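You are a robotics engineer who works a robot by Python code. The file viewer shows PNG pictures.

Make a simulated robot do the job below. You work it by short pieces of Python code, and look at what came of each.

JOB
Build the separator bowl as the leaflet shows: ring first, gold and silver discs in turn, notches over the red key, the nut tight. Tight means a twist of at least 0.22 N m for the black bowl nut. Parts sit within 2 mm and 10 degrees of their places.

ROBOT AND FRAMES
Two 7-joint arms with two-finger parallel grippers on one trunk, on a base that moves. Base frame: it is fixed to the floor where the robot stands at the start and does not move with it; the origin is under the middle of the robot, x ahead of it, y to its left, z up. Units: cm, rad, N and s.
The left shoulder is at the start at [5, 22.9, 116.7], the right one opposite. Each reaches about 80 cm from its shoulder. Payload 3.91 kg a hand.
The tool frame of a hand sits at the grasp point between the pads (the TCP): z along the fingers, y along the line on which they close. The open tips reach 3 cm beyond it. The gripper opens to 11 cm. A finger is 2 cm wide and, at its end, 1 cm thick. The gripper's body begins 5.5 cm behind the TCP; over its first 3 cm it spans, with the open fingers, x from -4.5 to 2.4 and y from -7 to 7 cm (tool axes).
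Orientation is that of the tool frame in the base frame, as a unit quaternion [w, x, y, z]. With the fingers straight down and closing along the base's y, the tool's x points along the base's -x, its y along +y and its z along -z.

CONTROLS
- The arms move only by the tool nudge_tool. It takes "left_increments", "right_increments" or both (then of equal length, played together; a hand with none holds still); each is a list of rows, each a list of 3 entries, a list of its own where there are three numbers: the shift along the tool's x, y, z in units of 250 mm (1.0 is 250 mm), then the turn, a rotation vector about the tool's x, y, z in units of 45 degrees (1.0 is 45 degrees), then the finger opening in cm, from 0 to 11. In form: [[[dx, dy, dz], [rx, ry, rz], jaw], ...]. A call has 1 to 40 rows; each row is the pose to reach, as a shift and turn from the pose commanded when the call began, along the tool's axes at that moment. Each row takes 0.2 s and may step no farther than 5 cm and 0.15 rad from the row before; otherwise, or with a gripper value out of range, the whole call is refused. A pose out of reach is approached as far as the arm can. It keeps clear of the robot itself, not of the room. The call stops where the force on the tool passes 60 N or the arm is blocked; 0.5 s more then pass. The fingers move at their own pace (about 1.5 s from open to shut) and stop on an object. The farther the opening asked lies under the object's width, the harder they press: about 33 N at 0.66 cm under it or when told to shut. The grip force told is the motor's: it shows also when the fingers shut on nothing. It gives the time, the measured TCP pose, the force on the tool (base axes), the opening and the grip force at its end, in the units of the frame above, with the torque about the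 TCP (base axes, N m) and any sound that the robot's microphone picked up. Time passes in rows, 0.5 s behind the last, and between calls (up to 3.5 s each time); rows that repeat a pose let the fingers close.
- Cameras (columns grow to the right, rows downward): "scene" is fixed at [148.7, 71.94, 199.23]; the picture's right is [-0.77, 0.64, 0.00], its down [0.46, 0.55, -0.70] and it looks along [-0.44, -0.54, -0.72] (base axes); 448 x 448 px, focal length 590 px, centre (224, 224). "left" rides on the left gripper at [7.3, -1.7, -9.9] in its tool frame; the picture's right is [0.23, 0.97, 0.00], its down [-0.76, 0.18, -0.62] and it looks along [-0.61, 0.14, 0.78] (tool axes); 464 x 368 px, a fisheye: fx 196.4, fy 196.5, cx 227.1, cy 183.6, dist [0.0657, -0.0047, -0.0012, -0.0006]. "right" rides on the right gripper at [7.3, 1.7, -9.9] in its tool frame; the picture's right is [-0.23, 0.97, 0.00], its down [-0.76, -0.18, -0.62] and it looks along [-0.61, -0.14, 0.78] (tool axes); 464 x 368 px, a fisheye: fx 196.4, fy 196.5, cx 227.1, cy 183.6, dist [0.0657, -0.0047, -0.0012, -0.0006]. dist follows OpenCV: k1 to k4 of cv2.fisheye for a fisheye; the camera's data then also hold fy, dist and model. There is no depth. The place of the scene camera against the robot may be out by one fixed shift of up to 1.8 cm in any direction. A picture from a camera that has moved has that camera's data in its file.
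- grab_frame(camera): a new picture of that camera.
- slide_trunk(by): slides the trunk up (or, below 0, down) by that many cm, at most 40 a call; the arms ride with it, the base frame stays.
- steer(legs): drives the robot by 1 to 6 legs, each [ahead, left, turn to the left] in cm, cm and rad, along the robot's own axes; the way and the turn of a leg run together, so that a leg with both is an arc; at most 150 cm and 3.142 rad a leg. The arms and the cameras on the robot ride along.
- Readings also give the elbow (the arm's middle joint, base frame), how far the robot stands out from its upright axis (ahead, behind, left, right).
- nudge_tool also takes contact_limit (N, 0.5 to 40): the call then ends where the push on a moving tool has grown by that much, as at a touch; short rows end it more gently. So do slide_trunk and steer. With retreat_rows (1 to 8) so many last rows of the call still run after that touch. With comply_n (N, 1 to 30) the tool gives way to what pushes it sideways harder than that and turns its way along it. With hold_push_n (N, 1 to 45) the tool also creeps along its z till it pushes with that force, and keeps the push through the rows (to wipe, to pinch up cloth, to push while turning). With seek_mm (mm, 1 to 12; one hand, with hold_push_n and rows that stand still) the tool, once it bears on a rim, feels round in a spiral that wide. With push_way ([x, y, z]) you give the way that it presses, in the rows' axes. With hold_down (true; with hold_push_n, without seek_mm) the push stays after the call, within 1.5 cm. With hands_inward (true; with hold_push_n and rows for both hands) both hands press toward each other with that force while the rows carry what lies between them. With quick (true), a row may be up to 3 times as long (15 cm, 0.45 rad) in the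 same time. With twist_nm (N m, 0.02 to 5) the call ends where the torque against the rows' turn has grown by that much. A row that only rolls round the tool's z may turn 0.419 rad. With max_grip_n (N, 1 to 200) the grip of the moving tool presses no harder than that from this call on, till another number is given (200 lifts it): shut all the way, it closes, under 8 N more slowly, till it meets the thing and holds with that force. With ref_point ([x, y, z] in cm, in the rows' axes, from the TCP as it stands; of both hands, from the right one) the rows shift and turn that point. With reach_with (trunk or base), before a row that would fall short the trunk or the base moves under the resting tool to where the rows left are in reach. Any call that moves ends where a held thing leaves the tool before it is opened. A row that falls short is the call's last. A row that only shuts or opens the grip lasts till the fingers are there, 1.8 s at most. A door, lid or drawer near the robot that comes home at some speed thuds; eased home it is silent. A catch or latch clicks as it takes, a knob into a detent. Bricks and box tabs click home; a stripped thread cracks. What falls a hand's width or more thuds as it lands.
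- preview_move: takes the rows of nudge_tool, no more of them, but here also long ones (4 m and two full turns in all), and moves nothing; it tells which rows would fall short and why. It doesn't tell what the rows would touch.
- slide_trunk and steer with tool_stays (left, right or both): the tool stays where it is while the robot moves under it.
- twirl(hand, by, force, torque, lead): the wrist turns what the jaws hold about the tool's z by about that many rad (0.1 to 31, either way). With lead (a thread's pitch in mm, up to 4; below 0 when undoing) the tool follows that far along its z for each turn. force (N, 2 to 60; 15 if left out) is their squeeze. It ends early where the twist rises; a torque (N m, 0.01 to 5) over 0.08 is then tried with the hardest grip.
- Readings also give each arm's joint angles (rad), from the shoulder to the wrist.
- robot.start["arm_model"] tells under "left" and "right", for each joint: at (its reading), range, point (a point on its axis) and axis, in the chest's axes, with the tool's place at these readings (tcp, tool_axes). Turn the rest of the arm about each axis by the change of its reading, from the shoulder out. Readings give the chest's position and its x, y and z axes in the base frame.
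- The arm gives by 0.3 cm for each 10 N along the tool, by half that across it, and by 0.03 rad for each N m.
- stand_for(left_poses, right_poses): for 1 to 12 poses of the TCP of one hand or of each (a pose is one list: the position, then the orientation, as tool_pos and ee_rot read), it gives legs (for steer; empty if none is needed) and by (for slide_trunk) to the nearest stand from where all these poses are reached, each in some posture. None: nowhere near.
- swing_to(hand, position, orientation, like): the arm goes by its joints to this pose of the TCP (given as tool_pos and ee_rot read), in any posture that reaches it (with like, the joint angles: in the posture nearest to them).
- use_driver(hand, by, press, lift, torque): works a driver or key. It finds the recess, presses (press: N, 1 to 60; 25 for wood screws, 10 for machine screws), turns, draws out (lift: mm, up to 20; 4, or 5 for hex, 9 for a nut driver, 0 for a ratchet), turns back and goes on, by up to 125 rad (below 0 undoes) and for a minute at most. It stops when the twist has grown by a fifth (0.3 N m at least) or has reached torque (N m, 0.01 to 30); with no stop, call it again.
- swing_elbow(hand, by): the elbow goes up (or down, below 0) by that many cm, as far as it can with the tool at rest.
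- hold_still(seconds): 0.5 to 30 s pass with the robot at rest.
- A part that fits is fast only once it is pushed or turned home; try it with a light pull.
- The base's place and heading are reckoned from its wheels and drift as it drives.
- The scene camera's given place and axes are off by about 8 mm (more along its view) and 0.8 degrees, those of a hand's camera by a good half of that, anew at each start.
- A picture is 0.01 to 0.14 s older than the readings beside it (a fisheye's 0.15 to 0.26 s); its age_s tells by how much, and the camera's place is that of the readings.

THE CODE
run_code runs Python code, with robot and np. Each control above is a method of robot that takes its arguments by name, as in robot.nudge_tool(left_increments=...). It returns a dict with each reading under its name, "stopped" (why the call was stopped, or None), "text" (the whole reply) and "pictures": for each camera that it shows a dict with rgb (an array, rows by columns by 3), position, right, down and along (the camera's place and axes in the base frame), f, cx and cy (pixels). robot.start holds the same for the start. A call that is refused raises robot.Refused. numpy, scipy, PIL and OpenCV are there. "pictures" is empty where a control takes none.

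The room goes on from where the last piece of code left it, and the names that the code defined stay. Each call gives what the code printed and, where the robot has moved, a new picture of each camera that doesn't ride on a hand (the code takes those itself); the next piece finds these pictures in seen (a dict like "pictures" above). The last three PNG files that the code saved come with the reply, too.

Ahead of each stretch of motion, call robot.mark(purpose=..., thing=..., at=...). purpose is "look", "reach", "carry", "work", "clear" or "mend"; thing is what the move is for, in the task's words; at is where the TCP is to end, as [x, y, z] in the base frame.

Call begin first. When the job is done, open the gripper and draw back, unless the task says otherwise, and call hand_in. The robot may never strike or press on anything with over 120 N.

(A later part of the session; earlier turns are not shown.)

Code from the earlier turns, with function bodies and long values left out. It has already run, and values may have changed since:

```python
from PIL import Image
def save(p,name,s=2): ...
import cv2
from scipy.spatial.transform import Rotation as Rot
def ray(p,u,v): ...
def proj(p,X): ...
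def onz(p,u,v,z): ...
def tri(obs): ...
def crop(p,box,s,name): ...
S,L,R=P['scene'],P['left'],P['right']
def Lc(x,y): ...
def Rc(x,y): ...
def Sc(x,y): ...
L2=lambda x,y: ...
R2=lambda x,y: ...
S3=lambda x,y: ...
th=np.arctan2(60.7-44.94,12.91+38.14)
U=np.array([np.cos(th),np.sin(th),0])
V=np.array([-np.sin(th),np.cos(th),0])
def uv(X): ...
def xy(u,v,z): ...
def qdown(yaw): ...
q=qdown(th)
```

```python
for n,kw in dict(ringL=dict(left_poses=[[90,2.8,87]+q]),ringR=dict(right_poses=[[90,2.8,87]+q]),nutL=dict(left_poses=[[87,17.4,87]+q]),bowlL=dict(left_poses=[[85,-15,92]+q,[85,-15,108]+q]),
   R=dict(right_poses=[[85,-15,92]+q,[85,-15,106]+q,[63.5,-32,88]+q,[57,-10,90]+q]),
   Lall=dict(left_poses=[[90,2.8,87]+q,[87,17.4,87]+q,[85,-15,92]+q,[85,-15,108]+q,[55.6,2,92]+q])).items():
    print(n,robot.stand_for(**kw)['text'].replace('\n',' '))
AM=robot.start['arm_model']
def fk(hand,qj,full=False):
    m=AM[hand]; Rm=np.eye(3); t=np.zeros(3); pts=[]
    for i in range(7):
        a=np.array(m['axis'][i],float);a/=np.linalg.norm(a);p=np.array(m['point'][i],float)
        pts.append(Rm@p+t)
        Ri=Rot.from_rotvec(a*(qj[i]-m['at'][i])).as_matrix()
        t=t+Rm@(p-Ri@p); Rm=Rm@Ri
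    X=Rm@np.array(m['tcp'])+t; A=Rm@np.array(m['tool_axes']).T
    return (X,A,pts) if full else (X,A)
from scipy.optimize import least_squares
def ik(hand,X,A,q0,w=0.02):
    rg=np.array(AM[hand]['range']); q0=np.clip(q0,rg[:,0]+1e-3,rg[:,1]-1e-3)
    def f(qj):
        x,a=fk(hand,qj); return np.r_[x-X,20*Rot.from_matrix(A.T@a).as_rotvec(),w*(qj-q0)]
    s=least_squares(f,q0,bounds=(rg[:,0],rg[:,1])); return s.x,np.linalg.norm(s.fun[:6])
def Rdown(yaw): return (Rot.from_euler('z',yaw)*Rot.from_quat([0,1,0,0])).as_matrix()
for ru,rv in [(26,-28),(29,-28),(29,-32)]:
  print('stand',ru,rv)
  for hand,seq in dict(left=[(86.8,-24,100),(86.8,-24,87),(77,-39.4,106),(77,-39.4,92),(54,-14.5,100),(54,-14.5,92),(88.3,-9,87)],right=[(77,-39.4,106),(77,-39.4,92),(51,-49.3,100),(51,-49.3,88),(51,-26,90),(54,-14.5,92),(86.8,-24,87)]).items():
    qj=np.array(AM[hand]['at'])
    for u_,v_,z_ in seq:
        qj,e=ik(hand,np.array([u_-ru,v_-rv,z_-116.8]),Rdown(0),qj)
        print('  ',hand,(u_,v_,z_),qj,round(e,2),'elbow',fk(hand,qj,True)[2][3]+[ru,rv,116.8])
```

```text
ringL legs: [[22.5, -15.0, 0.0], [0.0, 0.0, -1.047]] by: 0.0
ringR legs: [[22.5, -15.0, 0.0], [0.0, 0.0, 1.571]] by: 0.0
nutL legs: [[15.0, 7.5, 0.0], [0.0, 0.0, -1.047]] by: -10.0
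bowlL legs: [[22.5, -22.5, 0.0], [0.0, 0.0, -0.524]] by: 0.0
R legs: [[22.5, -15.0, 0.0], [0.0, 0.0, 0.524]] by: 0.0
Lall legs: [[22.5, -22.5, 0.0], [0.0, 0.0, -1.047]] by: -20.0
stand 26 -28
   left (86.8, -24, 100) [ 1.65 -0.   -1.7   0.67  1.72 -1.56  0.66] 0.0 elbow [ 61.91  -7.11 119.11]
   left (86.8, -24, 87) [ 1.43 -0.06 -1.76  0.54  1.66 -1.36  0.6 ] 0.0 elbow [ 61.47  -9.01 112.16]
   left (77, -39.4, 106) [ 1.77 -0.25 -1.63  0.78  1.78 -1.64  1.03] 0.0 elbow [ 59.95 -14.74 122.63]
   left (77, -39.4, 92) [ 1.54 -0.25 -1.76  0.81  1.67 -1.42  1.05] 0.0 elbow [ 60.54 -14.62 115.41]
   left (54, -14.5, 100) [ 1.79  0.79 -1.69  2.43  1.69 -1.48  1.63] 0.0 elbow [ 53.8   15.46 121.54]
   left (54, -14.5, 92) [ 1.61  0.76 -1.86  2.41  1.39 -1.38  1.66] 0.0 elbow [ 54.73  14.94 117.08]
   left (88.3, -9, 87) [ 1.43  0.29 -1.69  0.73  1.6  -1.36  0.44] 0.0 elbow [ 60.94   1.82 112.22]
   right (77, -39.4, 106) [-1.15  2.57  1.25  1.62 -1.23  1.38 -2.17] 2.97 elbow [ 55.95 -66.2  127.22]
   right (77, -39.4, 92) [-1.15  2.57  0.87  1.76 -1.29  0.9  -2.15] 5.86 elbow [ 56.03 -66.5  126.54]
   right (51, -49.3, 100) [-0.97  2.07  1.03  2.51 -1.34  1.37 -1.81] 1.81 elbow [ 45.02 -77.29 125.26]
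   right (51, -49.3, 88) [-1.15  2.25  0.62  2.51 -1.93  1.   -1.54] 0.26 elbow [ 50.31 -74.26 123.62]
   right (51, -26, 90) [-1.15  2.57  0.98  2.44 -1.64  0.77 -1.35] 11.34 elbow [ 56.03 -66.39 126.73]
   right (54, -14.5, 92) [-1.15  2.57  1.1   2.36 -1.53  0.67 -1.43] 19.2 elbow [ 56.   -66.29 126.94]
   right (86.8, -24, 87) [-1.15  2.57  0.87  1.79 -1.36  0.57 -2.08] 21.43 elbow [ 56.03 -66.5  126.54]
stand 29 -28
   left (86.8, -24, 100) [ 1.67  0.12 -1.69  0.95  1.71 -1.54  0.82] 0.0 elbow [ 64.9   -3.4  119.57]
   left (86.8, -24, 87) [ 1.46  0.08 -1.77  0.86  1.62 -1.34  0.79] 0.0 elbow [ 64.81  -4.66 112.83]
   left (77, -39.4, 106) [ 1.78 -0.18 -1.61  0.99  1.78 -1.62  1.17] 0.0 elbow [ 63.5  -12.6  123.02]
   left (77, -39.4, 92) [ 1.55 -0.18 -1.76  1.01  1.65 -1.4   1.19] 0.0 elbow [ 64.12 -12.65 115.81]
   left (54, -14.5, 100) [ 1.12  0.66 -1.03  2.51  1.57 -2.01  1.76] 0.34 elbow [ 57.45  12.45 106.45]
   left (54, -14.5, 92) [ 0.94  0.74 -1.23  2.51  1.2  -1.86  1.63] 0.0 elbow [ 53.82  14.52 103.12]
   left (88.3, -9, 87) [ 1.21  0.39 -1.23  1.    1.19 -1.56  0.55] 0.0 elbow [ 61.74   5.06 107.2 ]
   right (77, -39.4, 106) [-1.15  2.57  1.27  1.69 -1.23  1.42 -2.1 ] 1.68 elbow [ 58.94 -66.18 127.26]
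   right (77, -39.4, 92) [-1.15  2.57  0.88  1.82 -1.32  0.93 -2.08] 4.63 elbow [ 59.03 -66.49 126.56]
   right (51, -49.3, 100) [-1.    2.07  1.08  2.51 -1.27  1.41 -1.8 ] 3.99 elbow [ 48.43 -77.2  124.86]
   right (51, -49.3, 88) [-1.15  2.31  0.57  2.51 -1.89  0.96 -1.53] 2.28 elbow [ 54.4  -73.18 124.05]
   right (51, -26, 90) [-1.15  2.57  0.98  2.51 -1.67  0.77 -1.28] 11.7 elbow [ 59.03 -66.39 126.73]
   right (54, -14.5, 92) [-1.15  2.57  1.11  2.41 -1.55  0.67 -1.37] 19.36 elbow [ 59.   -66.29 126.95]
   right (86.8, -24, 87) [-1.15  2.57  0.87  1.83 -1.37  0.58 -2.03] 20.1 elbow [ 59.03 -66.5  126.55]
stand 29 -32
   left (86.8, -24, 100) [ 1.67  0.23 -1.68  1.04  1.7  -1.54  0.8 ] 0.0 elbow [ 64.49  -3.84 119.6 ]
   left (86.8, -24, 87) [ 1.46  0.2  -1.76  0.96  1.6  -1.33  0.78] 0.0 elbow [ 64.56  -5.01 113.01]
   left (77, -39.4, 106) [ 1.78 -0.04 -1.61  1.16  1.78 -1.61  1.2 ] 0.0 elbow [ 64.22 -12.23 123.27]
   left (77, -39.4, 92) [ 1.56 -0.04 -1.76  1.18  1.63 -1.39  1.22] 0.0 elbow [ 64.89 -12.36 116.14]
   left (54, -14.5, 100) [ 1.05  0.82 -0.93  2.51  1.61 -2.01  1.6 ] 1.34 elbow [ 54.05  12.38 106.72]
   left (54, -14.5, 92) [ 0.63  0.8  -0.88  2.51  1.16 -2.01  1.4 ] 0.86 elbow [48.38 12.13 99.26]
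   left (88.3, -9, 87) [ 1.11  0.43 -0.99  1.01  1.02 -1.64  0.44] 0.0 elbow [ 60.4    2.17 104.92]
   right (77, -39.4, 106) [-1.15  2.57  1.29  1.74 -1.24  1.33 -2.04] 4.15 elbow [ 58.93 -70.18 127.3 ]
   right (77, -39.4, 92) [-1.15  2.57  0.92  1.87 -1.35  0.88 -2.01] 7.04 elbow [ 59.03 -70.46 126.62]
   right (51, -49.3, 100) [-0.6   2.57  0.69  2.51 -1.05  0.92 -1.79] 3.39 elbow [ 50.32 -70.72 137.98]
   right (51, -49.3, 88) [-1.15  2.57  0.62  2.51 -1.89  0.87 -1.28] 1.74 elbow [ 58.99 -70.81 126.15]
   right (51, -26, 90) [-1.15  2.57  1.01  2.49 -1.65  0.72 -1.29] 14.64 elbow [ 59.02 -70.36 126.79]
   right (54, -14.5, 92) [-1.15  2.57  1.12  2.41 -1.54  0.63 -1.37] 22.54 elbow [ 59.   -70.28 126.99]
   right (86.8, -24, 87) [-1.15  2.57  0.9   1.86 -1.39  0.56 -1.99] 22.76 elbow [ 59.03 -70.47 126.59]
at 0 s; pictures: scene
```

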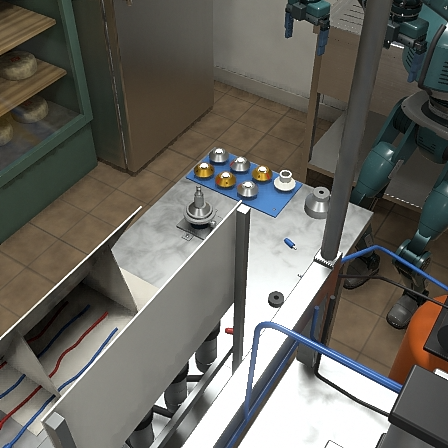

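```python
tgt=xy(25,-28,0); turn=0.125
d=tgt[:2]-np.array([0,0.29]); c,s=np.cos(turn/2),np.sin(turn/2)
leg=np.array([[c,s],[-s,c]])@d/np.sinc(turn/2/np.pi)
print(tgt,leg)
robot.mark(purpose='reach',thing='ring',at=[72.5,-9.3,128.2])
r=robot.steer(legs=[[float(leg[0]),float(leg[1]),turn]])
print(r['text']); last=r
PICS={}
def snap(name,cams=('left','right'),s=2,show=True):
    for c in cams:
        p=robot.grab_frame(camera=c)['pictures'][c]
        if c!='scene':
            p['tcp']=np.array(last[c+'_tool_pos']);p['q']=np.array(last[c+'_ee_rot']);p['w']=last[c+'_width'];p['j']=np.array(last[c+'_joint angles'])
        p['cam']=c
        PICS[name+c[0].upper()]=p
        if show: save(p,name+c[0].upper()+'.png',s)
snap('p1',s=3)
```

```text
[ 32.15 -19.38   0.  ] [ 30.88 -21.65]
t: 6.6
left_tool_pos: [64.72, -5.84, 128.22]
left_ee_rot: [0.0, -0.046, 0.999, 0.0]
left_ft_force: [-0.6, -0.7, 0.1]
left_torque: [0.0, 0.0, -0.02]
left_width: 10.98
left_finger_force: 0.0
left_joint angles: [2.147, 0.284, -1.381, 1.326, 2.07, -2.011, 1.21]
left_elbow: [51.62, 17.49, 133.4]
right_tool_pos: [63.56, -36.4, 119.89]
right_ee_rot: [-0.001, -0.047, 0.999, -0.001]
right_ft_force: [0.2, -0.5, 0.3]
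right_torque: [-0.01, -0.04, -0.01]
right_width: 11.0
right_finger_force: 0.1
right_joint angles: [-0.286, 2.398, 0.653, 1.878, -0.757, 1.518, -2.457]
right_elbow: [41.12, -56.63, 139.18]
trunk travel left (down, up): [-38.7, 11.6]
robot x, y, heading: [24.26, -14.8, 0.09]
stands out: [45.8, 29.5, 36.4, 50.4]
chest position: [24.09, -14.87, 116.78]
chest axes: [[0.9957, 0.0929, 0.0], [-0.0929, 0.9957, 0.0], [0.0, 0.0, 1.0]]
stops so far: 1
stopped in leg 1: the robot was blocked (the scanner: something stands in the base's way); the commanded pose is now the measured one
at 7 s; pictures: scene, p1L.png, p1R.png
```

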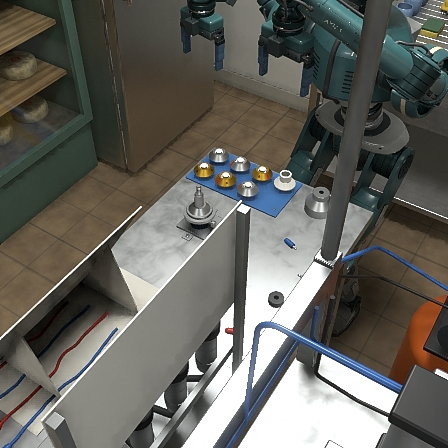

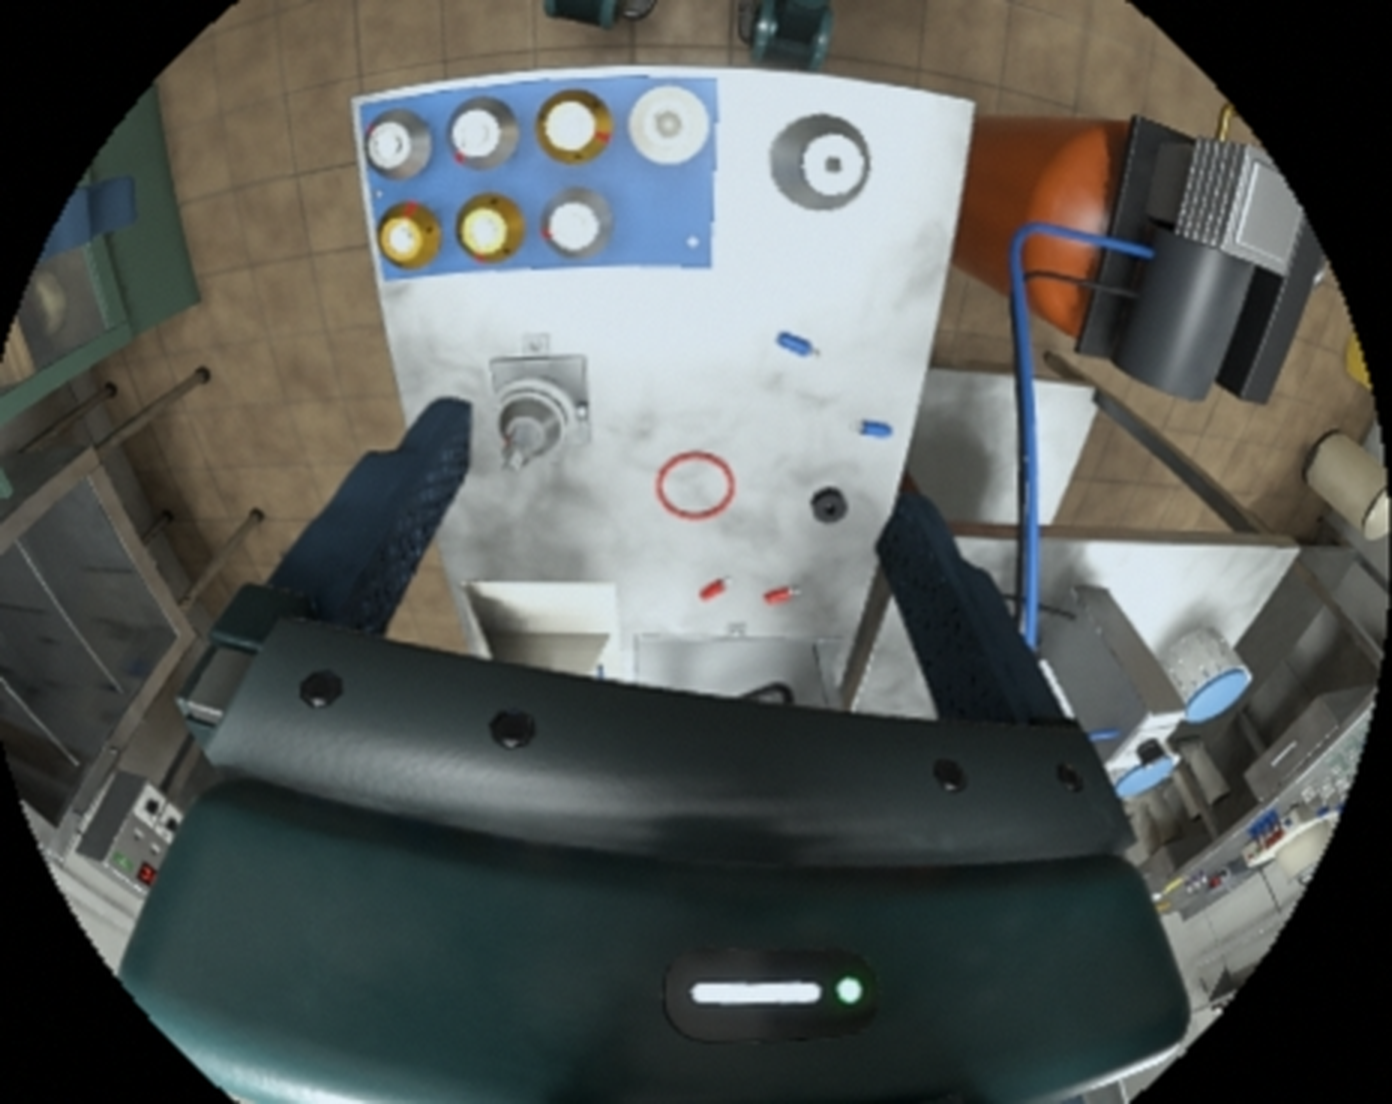

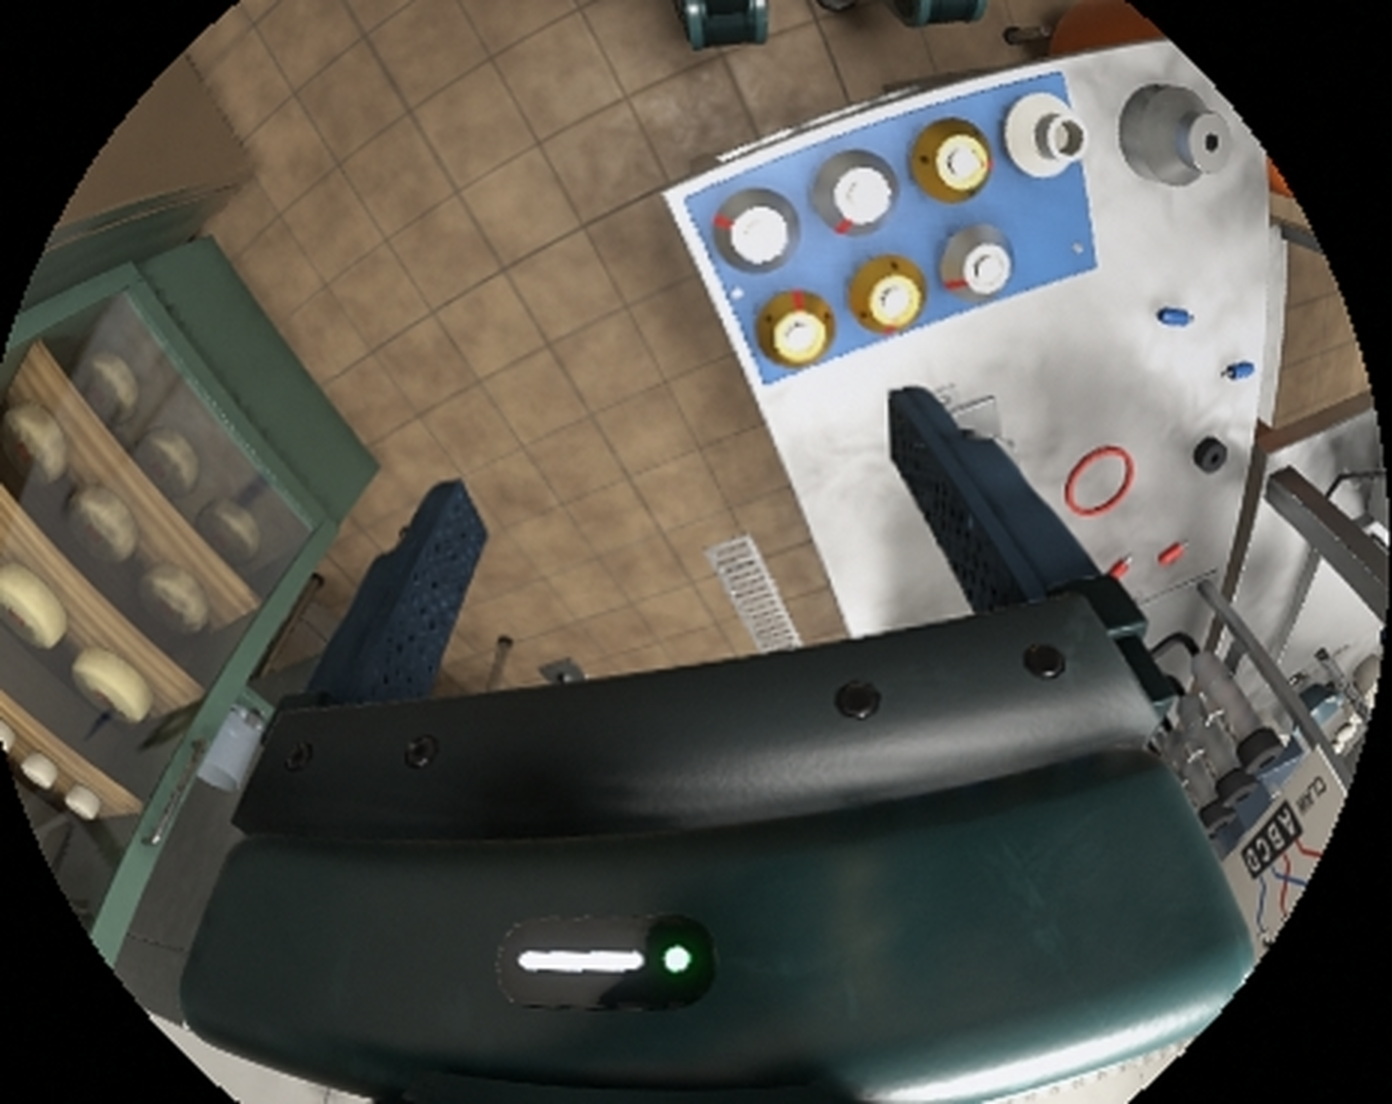

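```python
L1,R1=PICS['p1L'],PICS['p1R']
l3=lambda x,y:(L1,x/3-.5,y/3-.5)
r3=lambda x,y:(R1,x/3-.5,y/3-.5)
for n,o in dict(cR=[l3(352,99),r3(664,194)],cRall=[l3(352,99),r3(664,194),Lc(83,211),Rc(70,527)],hood=[l3(833,164),r3(1211,143)],hoodall=[l3(833,164),r3(1211,143),Lc(794,291),Rc(972,363)],matscrew=[l3(693,241),r3(1078,248)],matscrew2=[l3(380,193),r3(738,293)],ring=[l3(696,485),r3(1099,481)],nut=[l3(829,506),r3(1214,457)],red=[l3(779,596),r3(1171,554)],top=[l3(668,124),r3(1065,136)]).items():
    X,e=tri(o);print(n,X,uv(X),e)
for n,a in dict(standA=l3(466,583),standB=l3(615,585),trayA=l3(637,637),trayB=l3(840,637),plateA=l3(490,358),plateB=l3(587,356),edge=l3(455,590)).items(): print(n,uv(onz(*a,84)))
# leaflet panel corners from scene, assuming near end at u of the stand
def onu(a,u_):
    o,d=ray(*a); return uv(o+d*(u_-o@U)/(d@U))
def onv(a,v_):
    o,d=ray(*a); return uv(o+d*(v_-o@V)/(d@V))
for u_ in (96,100): print('panel top',onu(S3(425,622),u_))
for u_ in (104,108): print('board top',onu(S3(725,605),u_))
print(onv(S3(0,1020),-48))
qq=qdown(th+np.pi/2)
def P7(u_,v_,z_): return list(xy(u_,v_,z_))+qq
for n,kw in dict(A=dict(left_poses=[P7(51,-49,88),P7(51,-26,90),P7(77,-39,92),P7(77,-39,105)],right_poses=[P7(87,-24,87),P7(77,-39,92),P7(77,-39,105)]),
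  B=dict(left_poses=[P7(54,-14.5,92),P7(77,-39,105)],right_poses=[P7(88,-9,87),P7(77,-39,105)])).items():
    print(n,robot.stand_for(**kw)['text'].replace('\n',' '))
crop(L1,(150,100,210,170),14,'a.png')
crop(R1,(380,190,464,340),8,'b.png')
```

```text
cR [ 59.67 -37.07  85.17] [ 46.08 -53.03  85.17] [0.31, 0.31]
cRall [ 59.72 -37.35  84.83] [ 46.04 -53.31  84.83] [0.29, 0.44, 0.51, 0.58]
hood [54.98  2.4  91.22] [ 53.24 -13.92  91.22] [0.07, 0.07]
hoodall [55.1   1.99 91.48] [ 53.24 -14.35  91.48] [0.34, 0.22, 0.31, 0.49]
matscrew [64.88 -4.94 85.47] [ 60.53 -23.86  85.47] [0.17, 0.17]
matscrew2 [ 67.47 -32.72  85.57] [ 54.82 -51.16  85.57] [0.28, 0.28]
ring [88.7   3.65 84.27] [ 85.83 -22.68  84.27] [0.26, 0.26]
nut [85.71 17.82 85.78] [87.16 -8.26 85.78] [0.19, 0.19]
red [100.41  18.67  84.48] [101.45 -11.78  84.48] [0.3, 0.3]
top [56.25 -9.85 89.99] [ 50.84 -26.    89.99] [0.25, 0.25]
standA [101.22 -51.45  84.  ]
standB [100.9  -32.21  84.  ]
trayA [110.11 -29.76  84.  ]
trayB [109.71  -2.29  84.  ]
plateA [ 71.88 -43.33  84.  ]
plateB [ 71.88 -33.69  84.  ]
edge [102.49 -53.25  84.  ]
panel top [ 96.   -41.03 109.65]
panel top [100.   -37.11 114.97]
board top [104.   -10.81 133.49]
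board top [108.    -8.4  137.92]
[133.38 -48.    99.64]
A legs: [[67.5, -37.5, 0.0], [0.0, 0.0, 1.571]] by: 10.0
B legs: None by: None
at 7 s; pictures: scene, a.png, b.png
```

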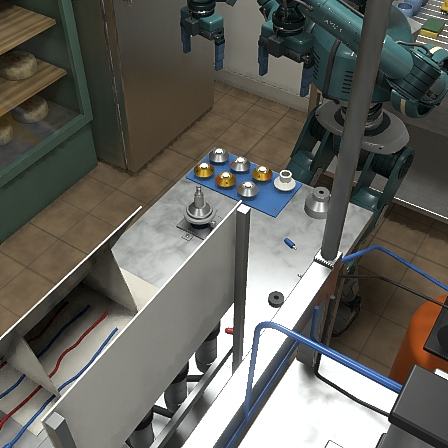

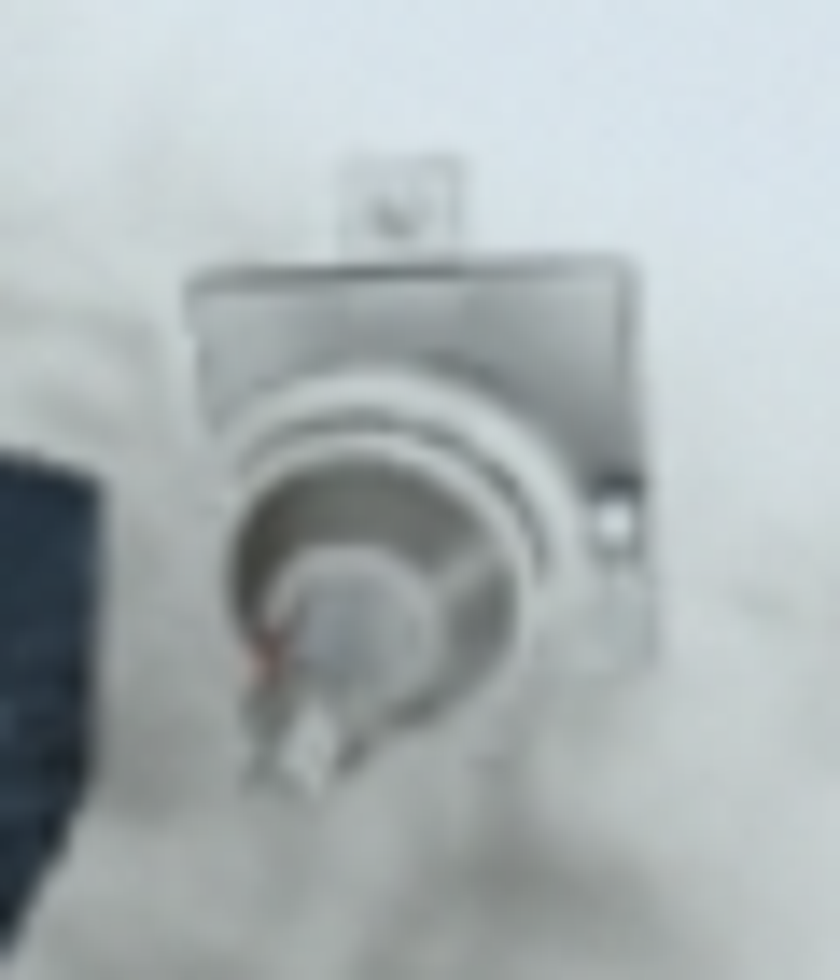

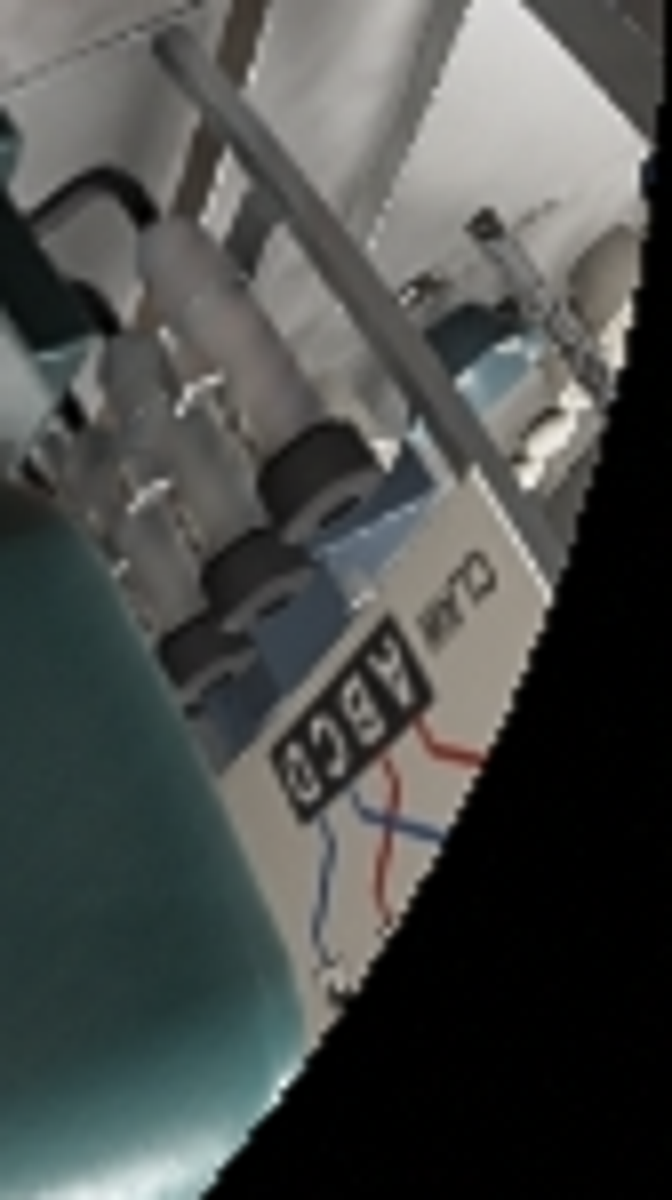

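```python
S1=seen['scene']
pts3=np.array([[59.72,-37.35,84.6],[55.1,2.0,91.4],[64.88,-4.94,85.2],[85.7,17.8,86.0],[56.25,-9.85,90.2],[44.8,12.8,84.6]])
pts2=np.array([S3(645,441)[1:],Sc(1060,401)[1:],Sc(729,519)[1:],S3(828,891)[1:],Sc(811,271)[1:],S3(1119,636)[1:]])
def adj(p,x):
    Rr=Rot.from_rotvec(x[3:6]).as_matrix(); q=dict(p); q['position']=p['position']+x[:3]
    for k in('right','down','along'): q[k]=Rr@p[k]
    return q
s=least_squares(lambda x:np.r_[(proj(adj(S,x),pts3)-pts2).ravel(),x[:3]/1.5,x[3:]/0.014],np.zeros(6)); SX=s.x; print(s.x,s.fun)
Sa=adj(S1,SX)
im=cv2.resize(S1['rgb'][0:350,248:448],None,fx=4,fy=4,interpolation=cv2.INTER_CUBIC)
C=np.array([24.09,-14.87,0]);Ax=np.array(last['chest axes'])
for y_,col in((15,(255,0,0)),(-15,(0,255,0)),(0,(255,255,0))):
  for z_ in (73,84):
    for x_ in (0,10,20):
        a=proj(Sa,C+x_*Ax[0]+y_*Ax[1]+[0,0,z_])[0]
        pt=(int((a[0]+.5-248)*4),int((a[1]+.5)*4)); cv2.circle(im,pt,3,col,-1); cv2.putText(im,f'{x_},{z_}',pt,0,0.4,col)
Image.fromarray(im).save('a.png')
```

```text
[ 0.74  2.71 -0.24  0.01 -0.   -0.  ] [-0.16 -0.51 -0.83 -1.67  0.61  0.29  0.56  1.18  0.55 -0.37 -0.66  1.12
  0.5   1.81 -0.16  0.41 -0.15 -0.36]
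at 7 s; pictures: a.png
```

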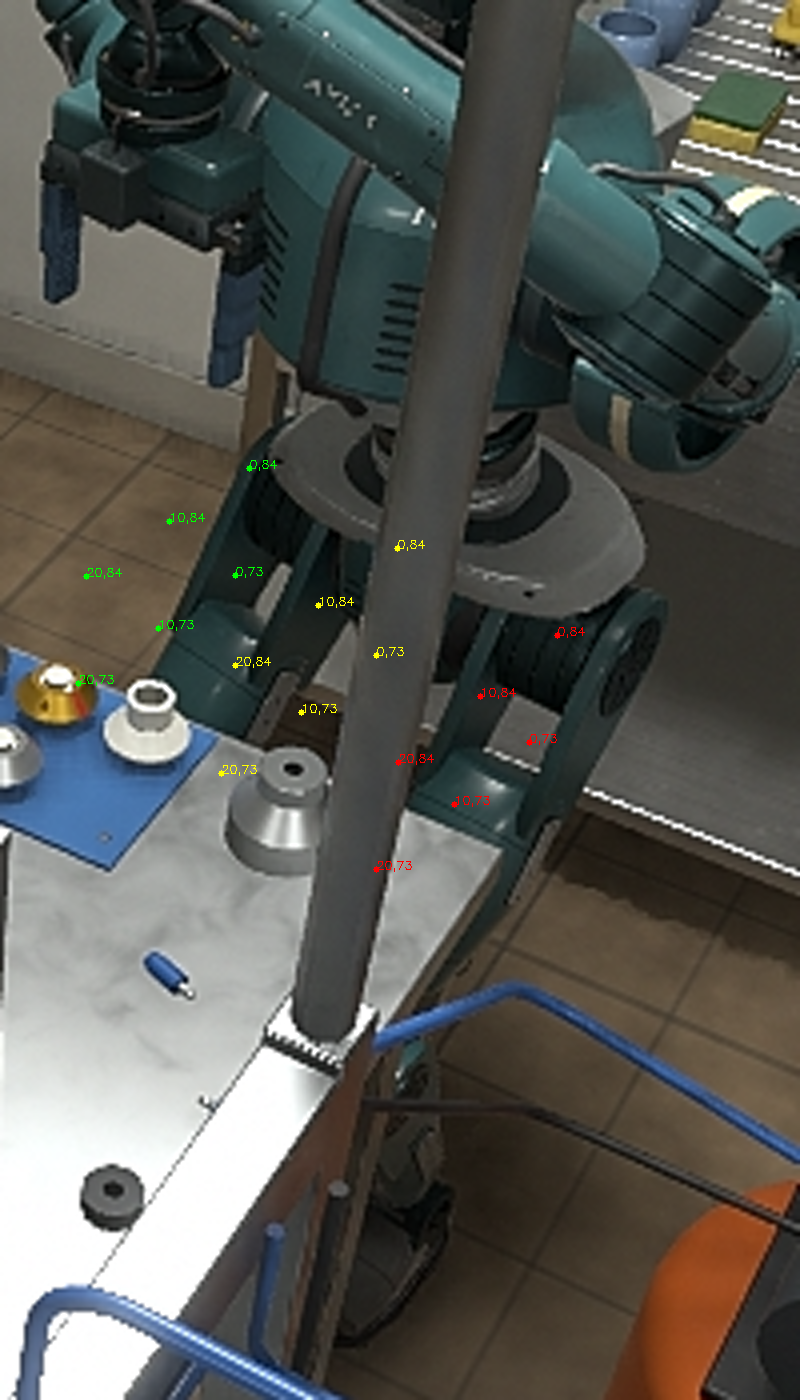

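```python
def legs_to(p0,wps):
    out=[];p=np.array(p0,float)
    for w in wps:
        t=w[2]-p[2]; a=p[2]+t/2; d=np.array(w[:2])-p[:2]
        l=np.array([[np.cos(a),np.sin(a)],[-np.sin(a),np.cos(a)]])@d/np.sinc(t/2/np.pi)
        out.append([float(l[0]),float(l[1]),float(t)]); p=np.array(w,float)
    return out
W=[list(xy(u_,v_,0)[:2])+[th+np.radians(h)] for u_,v_,h in [(10,-52,8),(42,-89,80),(75,-75,93)]]
lg=legs_to([24.26,-14.8,0.093],W); print(lg)
robot.mark(purpose='reach',thing='leaflet and bowl parts',at=[float(a) for a in xy(98,-36,129)])
r=robot.slide_trunk(by=9); print(r['stopped'],r['right_tool_pos'])
r=robot.steer(legs=lg); last=r
print(r['text'])
snap('p2',s=3)
```

```text
[[-7.823474582328847, -31.13472903975204, 0.3460610212421059], [-2.8685375050777817, -52.21293425126373, 1.2566370614359172], [16.022836085622988, -32.15269241284115, 0.22689280275926293]]
None [63.62, -36.32, 128.72]
t: 19.7
left_tool_pos: [69.65, -11.06, 137.11]
left_ee_rot: [-0.001, 0.839, -0.543, 0.002]
left_ft_force: [-0.8, -0.4, 0.0]
left_torque: [0.0, -0.02, -0.02]
left_width: 10.98
left_finger_force: 0.1
left_joint angles: [2.145, 0.284, -1.379, 1.326, 2.07, -2.011, 1.211]
left_elbow: [51.79, -31.05, 142.36]
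right_tool_pos: [98.99, -2.3, 128.94]
right_ee_rot: [0.0, 0.84, -0.543, 0.001]
right_ft_force: [-0.2, -1.1, 0.1]
right_torque: [0.01, 0.0, 0.01]
right_width: 11.0
right_finger_force: 0.0
right_joint angles: [-0.286, 2.398, 0.654, 1.878, -0.759, 1.52, -2.456]
right_elbow: [125.42, -16.73, 147.75]
trunk travel left (down, up): [-47.7, 2.6]
robot x, y, heading: [91.42, -46.65, 1.992]
stands out: [45.8, 29.5, 36.4, 50.5]
chest position: [91.33, -46.71, 125.75]
chest axes: [[-0.4107, 0.9118, 0.0002], [-0.9118, -0.4107, 0.0001], [0.0001, -0.0001, 1.0]]
stops so far: 1
cut short: leg 2
at 20 s; pictures: scene, p2L.png, p2R.png
```

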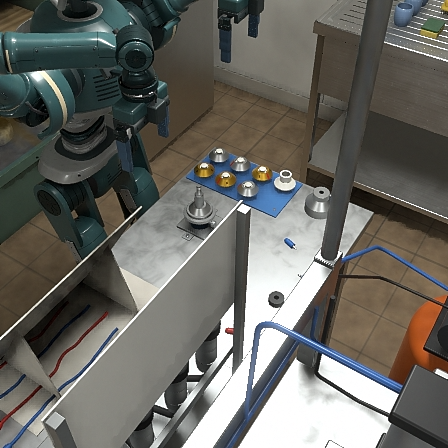

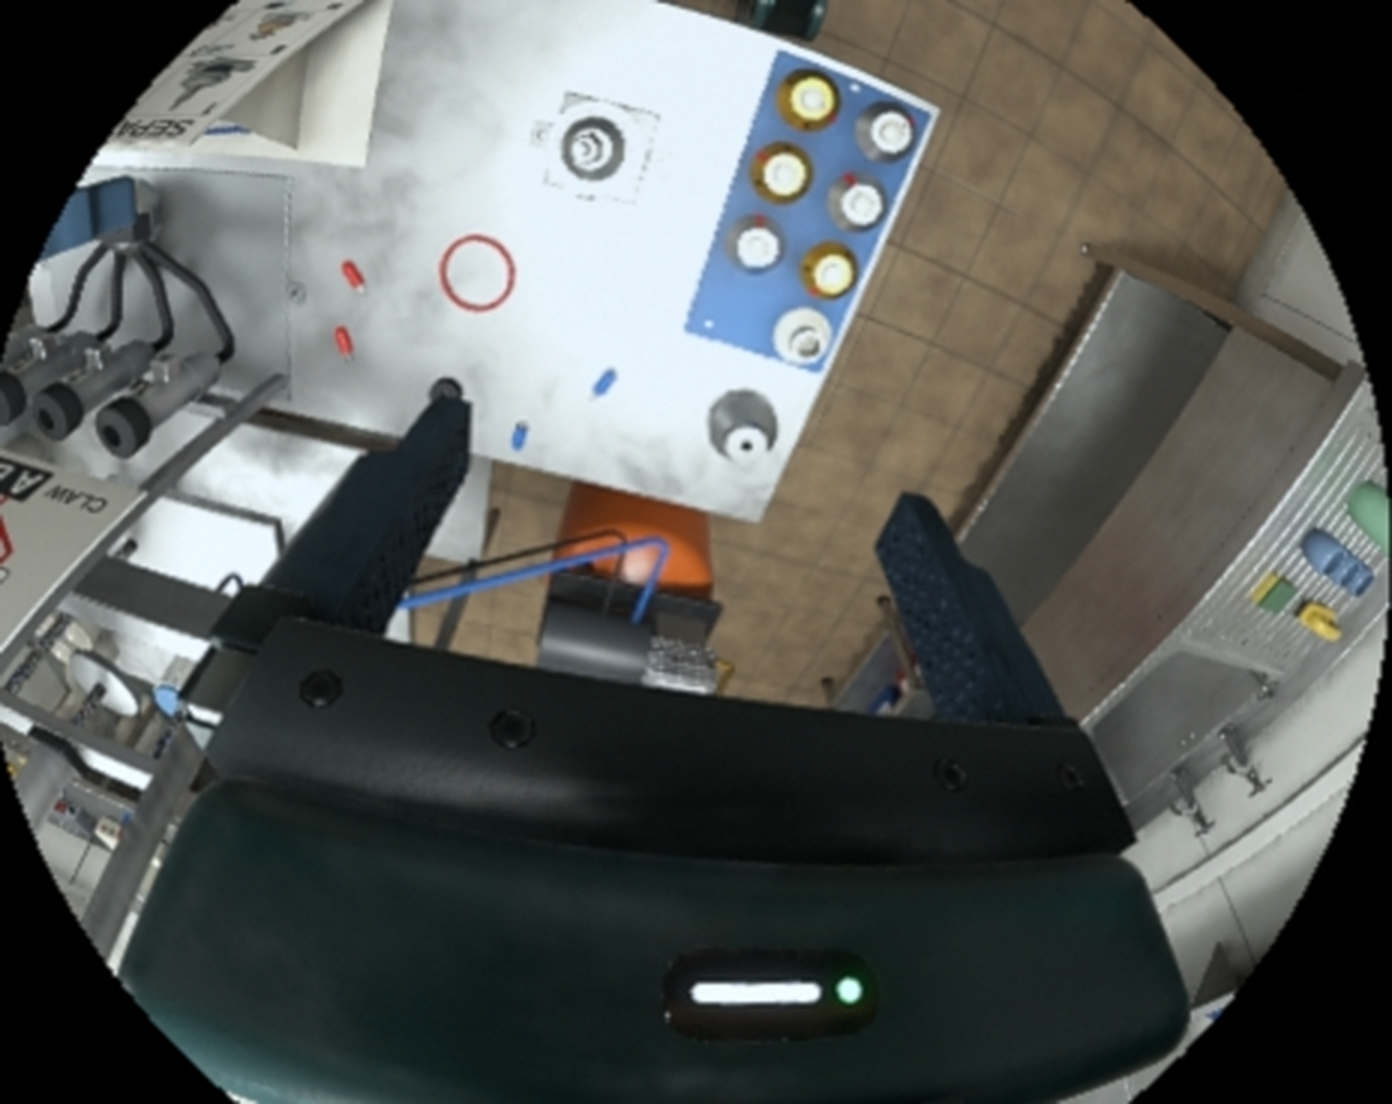

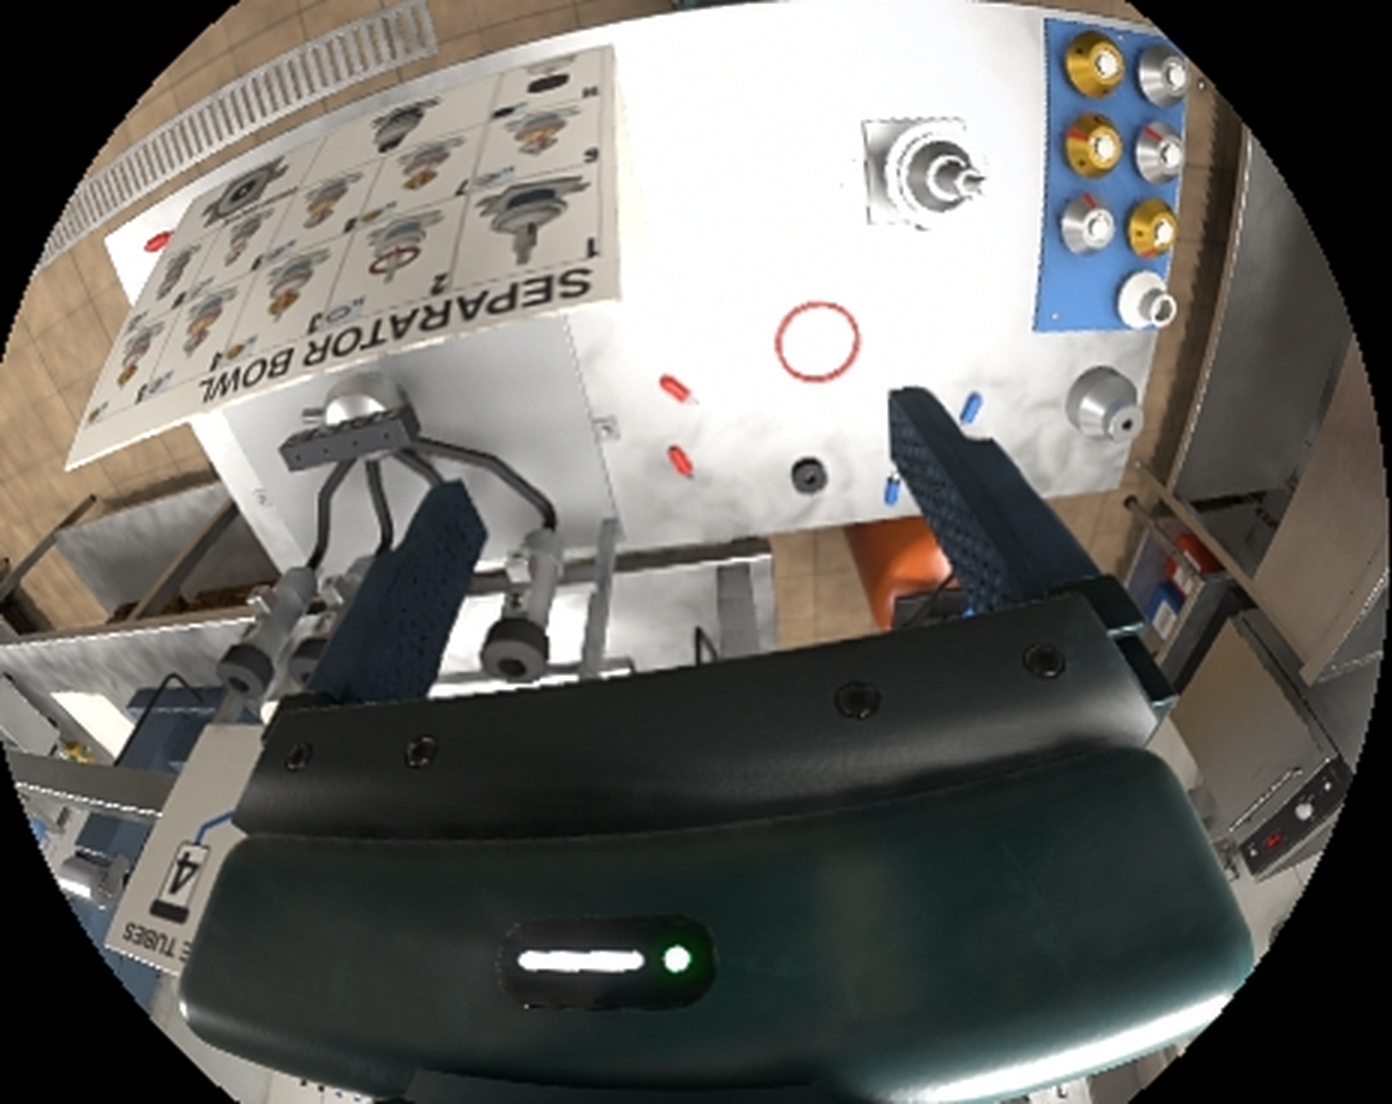

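```python
L2p,R2p=PICS['p2L'],PICS['p2R']
def rectify(p,corners,Wd,Hd,img=None):
    D=np.array([ray(p,*c)[1] for c in corners]) # TL,TR,BR,BL
    # parallelogram: l0 D0 + l2 D2 = l1 D1 + l3 D3
    lam=np.linalg.solve(np.c_[D[1],-D[2],D[3]],D[0])
    TL=D[0];TR=lam[0]*D[1];BL=lam[2]*D[3]
    print('aspect',np.linalg.norm(TR-TL)/np.linalg.norm(BL-TL),TL,TR,BL)
    a,b=np.meshgrid(np.linspace(-.02,1.02,Wd),np.linspace(-.02,1.02,Hd))
    X=p['position']+TL+a.reshape(-1,1)*(TR-TL)+b.reshape(-1,1)*(BL-TL)
    m=proj(p,X).reshape(Hd,Wd,2).astype(np.float32)
    return cv2.remap(p['rgb'] if img is None else img,m[...,0],m[...,1],cv2.INTER_CUBIC),(TL,TR,BL)
im,(TL,TR,BL)=rectify(R2p,[(620/3-.5,298/3-.5),(66/3-.5,470/3-.5),(187/3-.5,205/3-.5),(612/3-.5,45/3-.5)],1400,950)
sc=(R2p['position'][2]-85.2)/-BL[2]
for X in (TL,TR,BL): print(uv(R2p['position']+sc*X))
Image.fromarray(im).save('a.png')
crop(R2p,(275,25,345,90),14,'b.png')
crop(L2p,(165,20,235,85),14,'c.png')
```

```text
aspect 1.4577728044702134 [ 0.05  0.26 -0.96] [ 1.48  0.78 -0.95] [ 0.25 -0.25 -1.86]
[ 96.75 -32.28 110.84]
[140.38 -29.91 111.28]
[ 97.77 -47.77  85.2 ]
at 20 s; pictures: a.png, b.png, c.png
```

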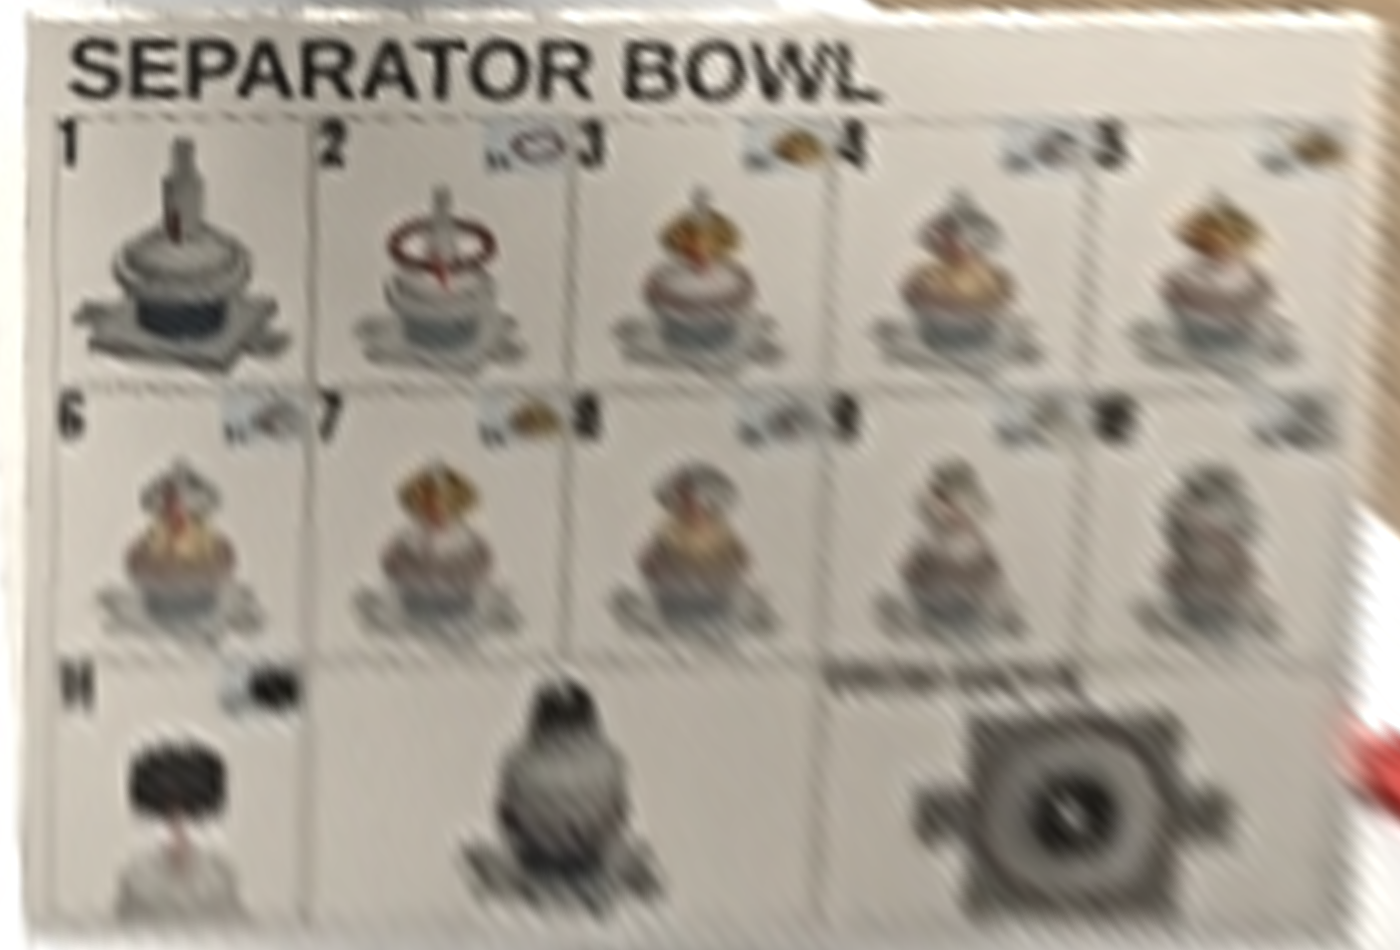

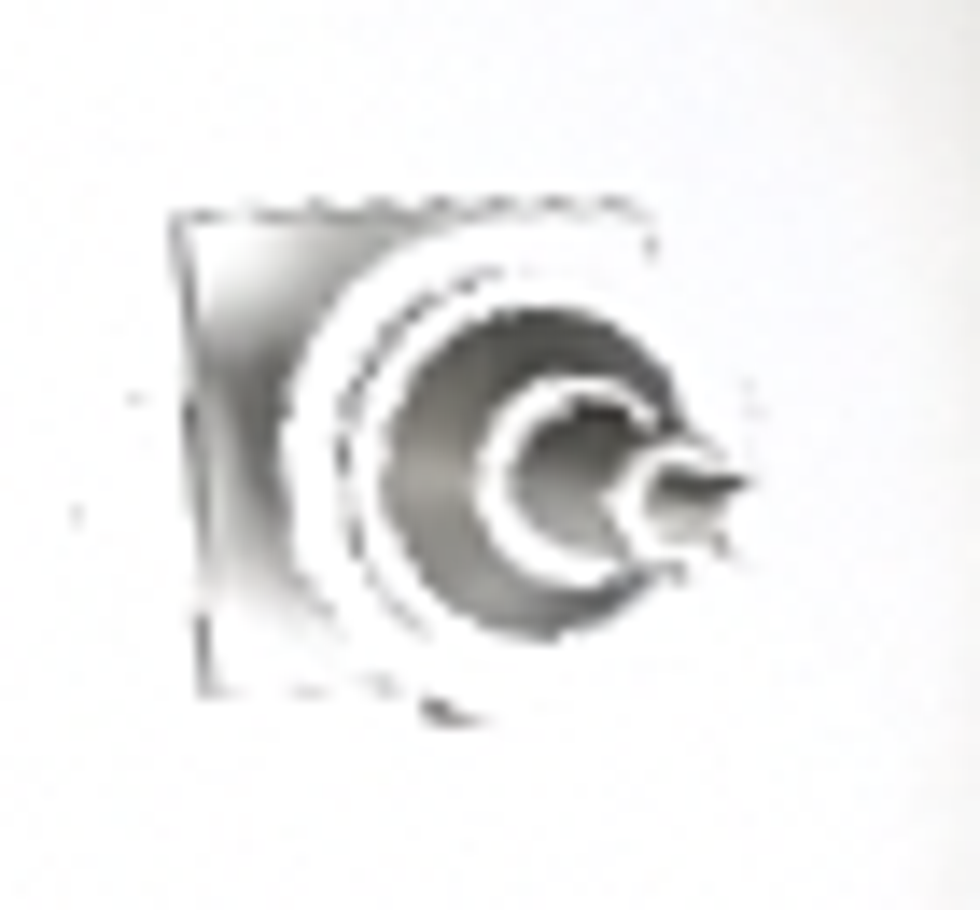

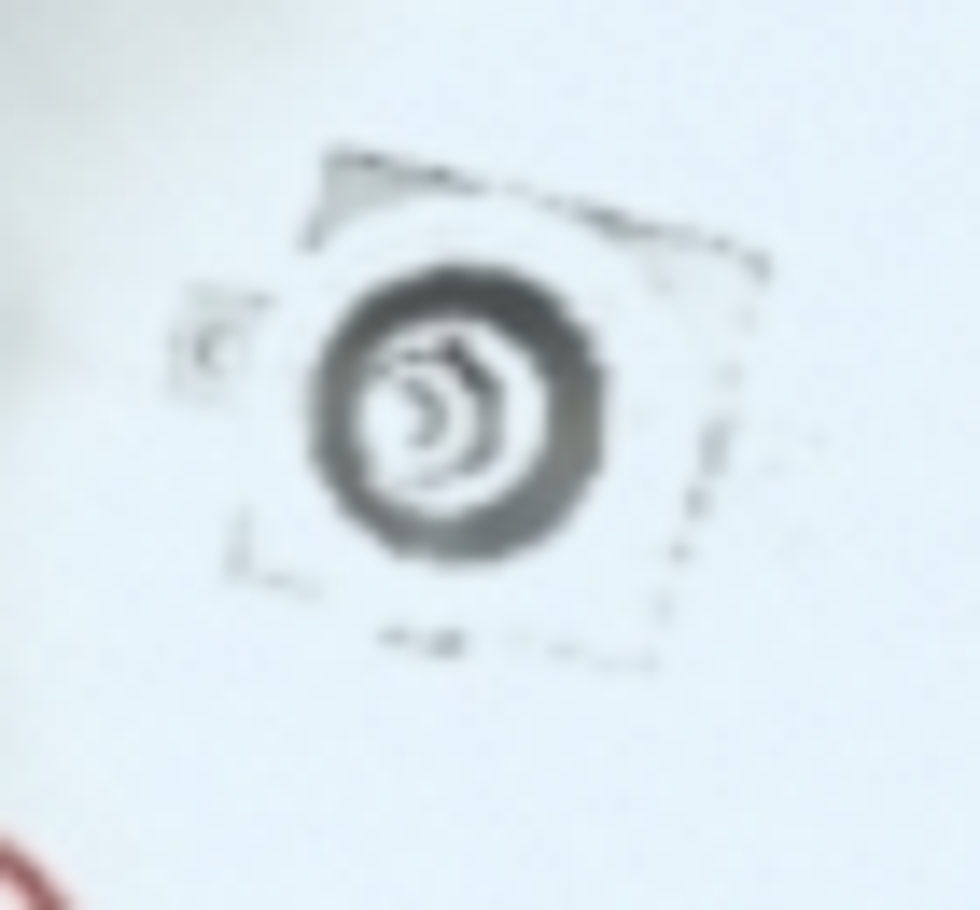

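```python
crop(L2p,(220,8,320,160),8,'a.png')
crop(R2p,(335,0,410,155),8,'b.png')
crop(seen['scene'],(172,180,232,246),18,'c.png')
```

```text
at 20 s; pictures: a.png, b.png, c.png
```

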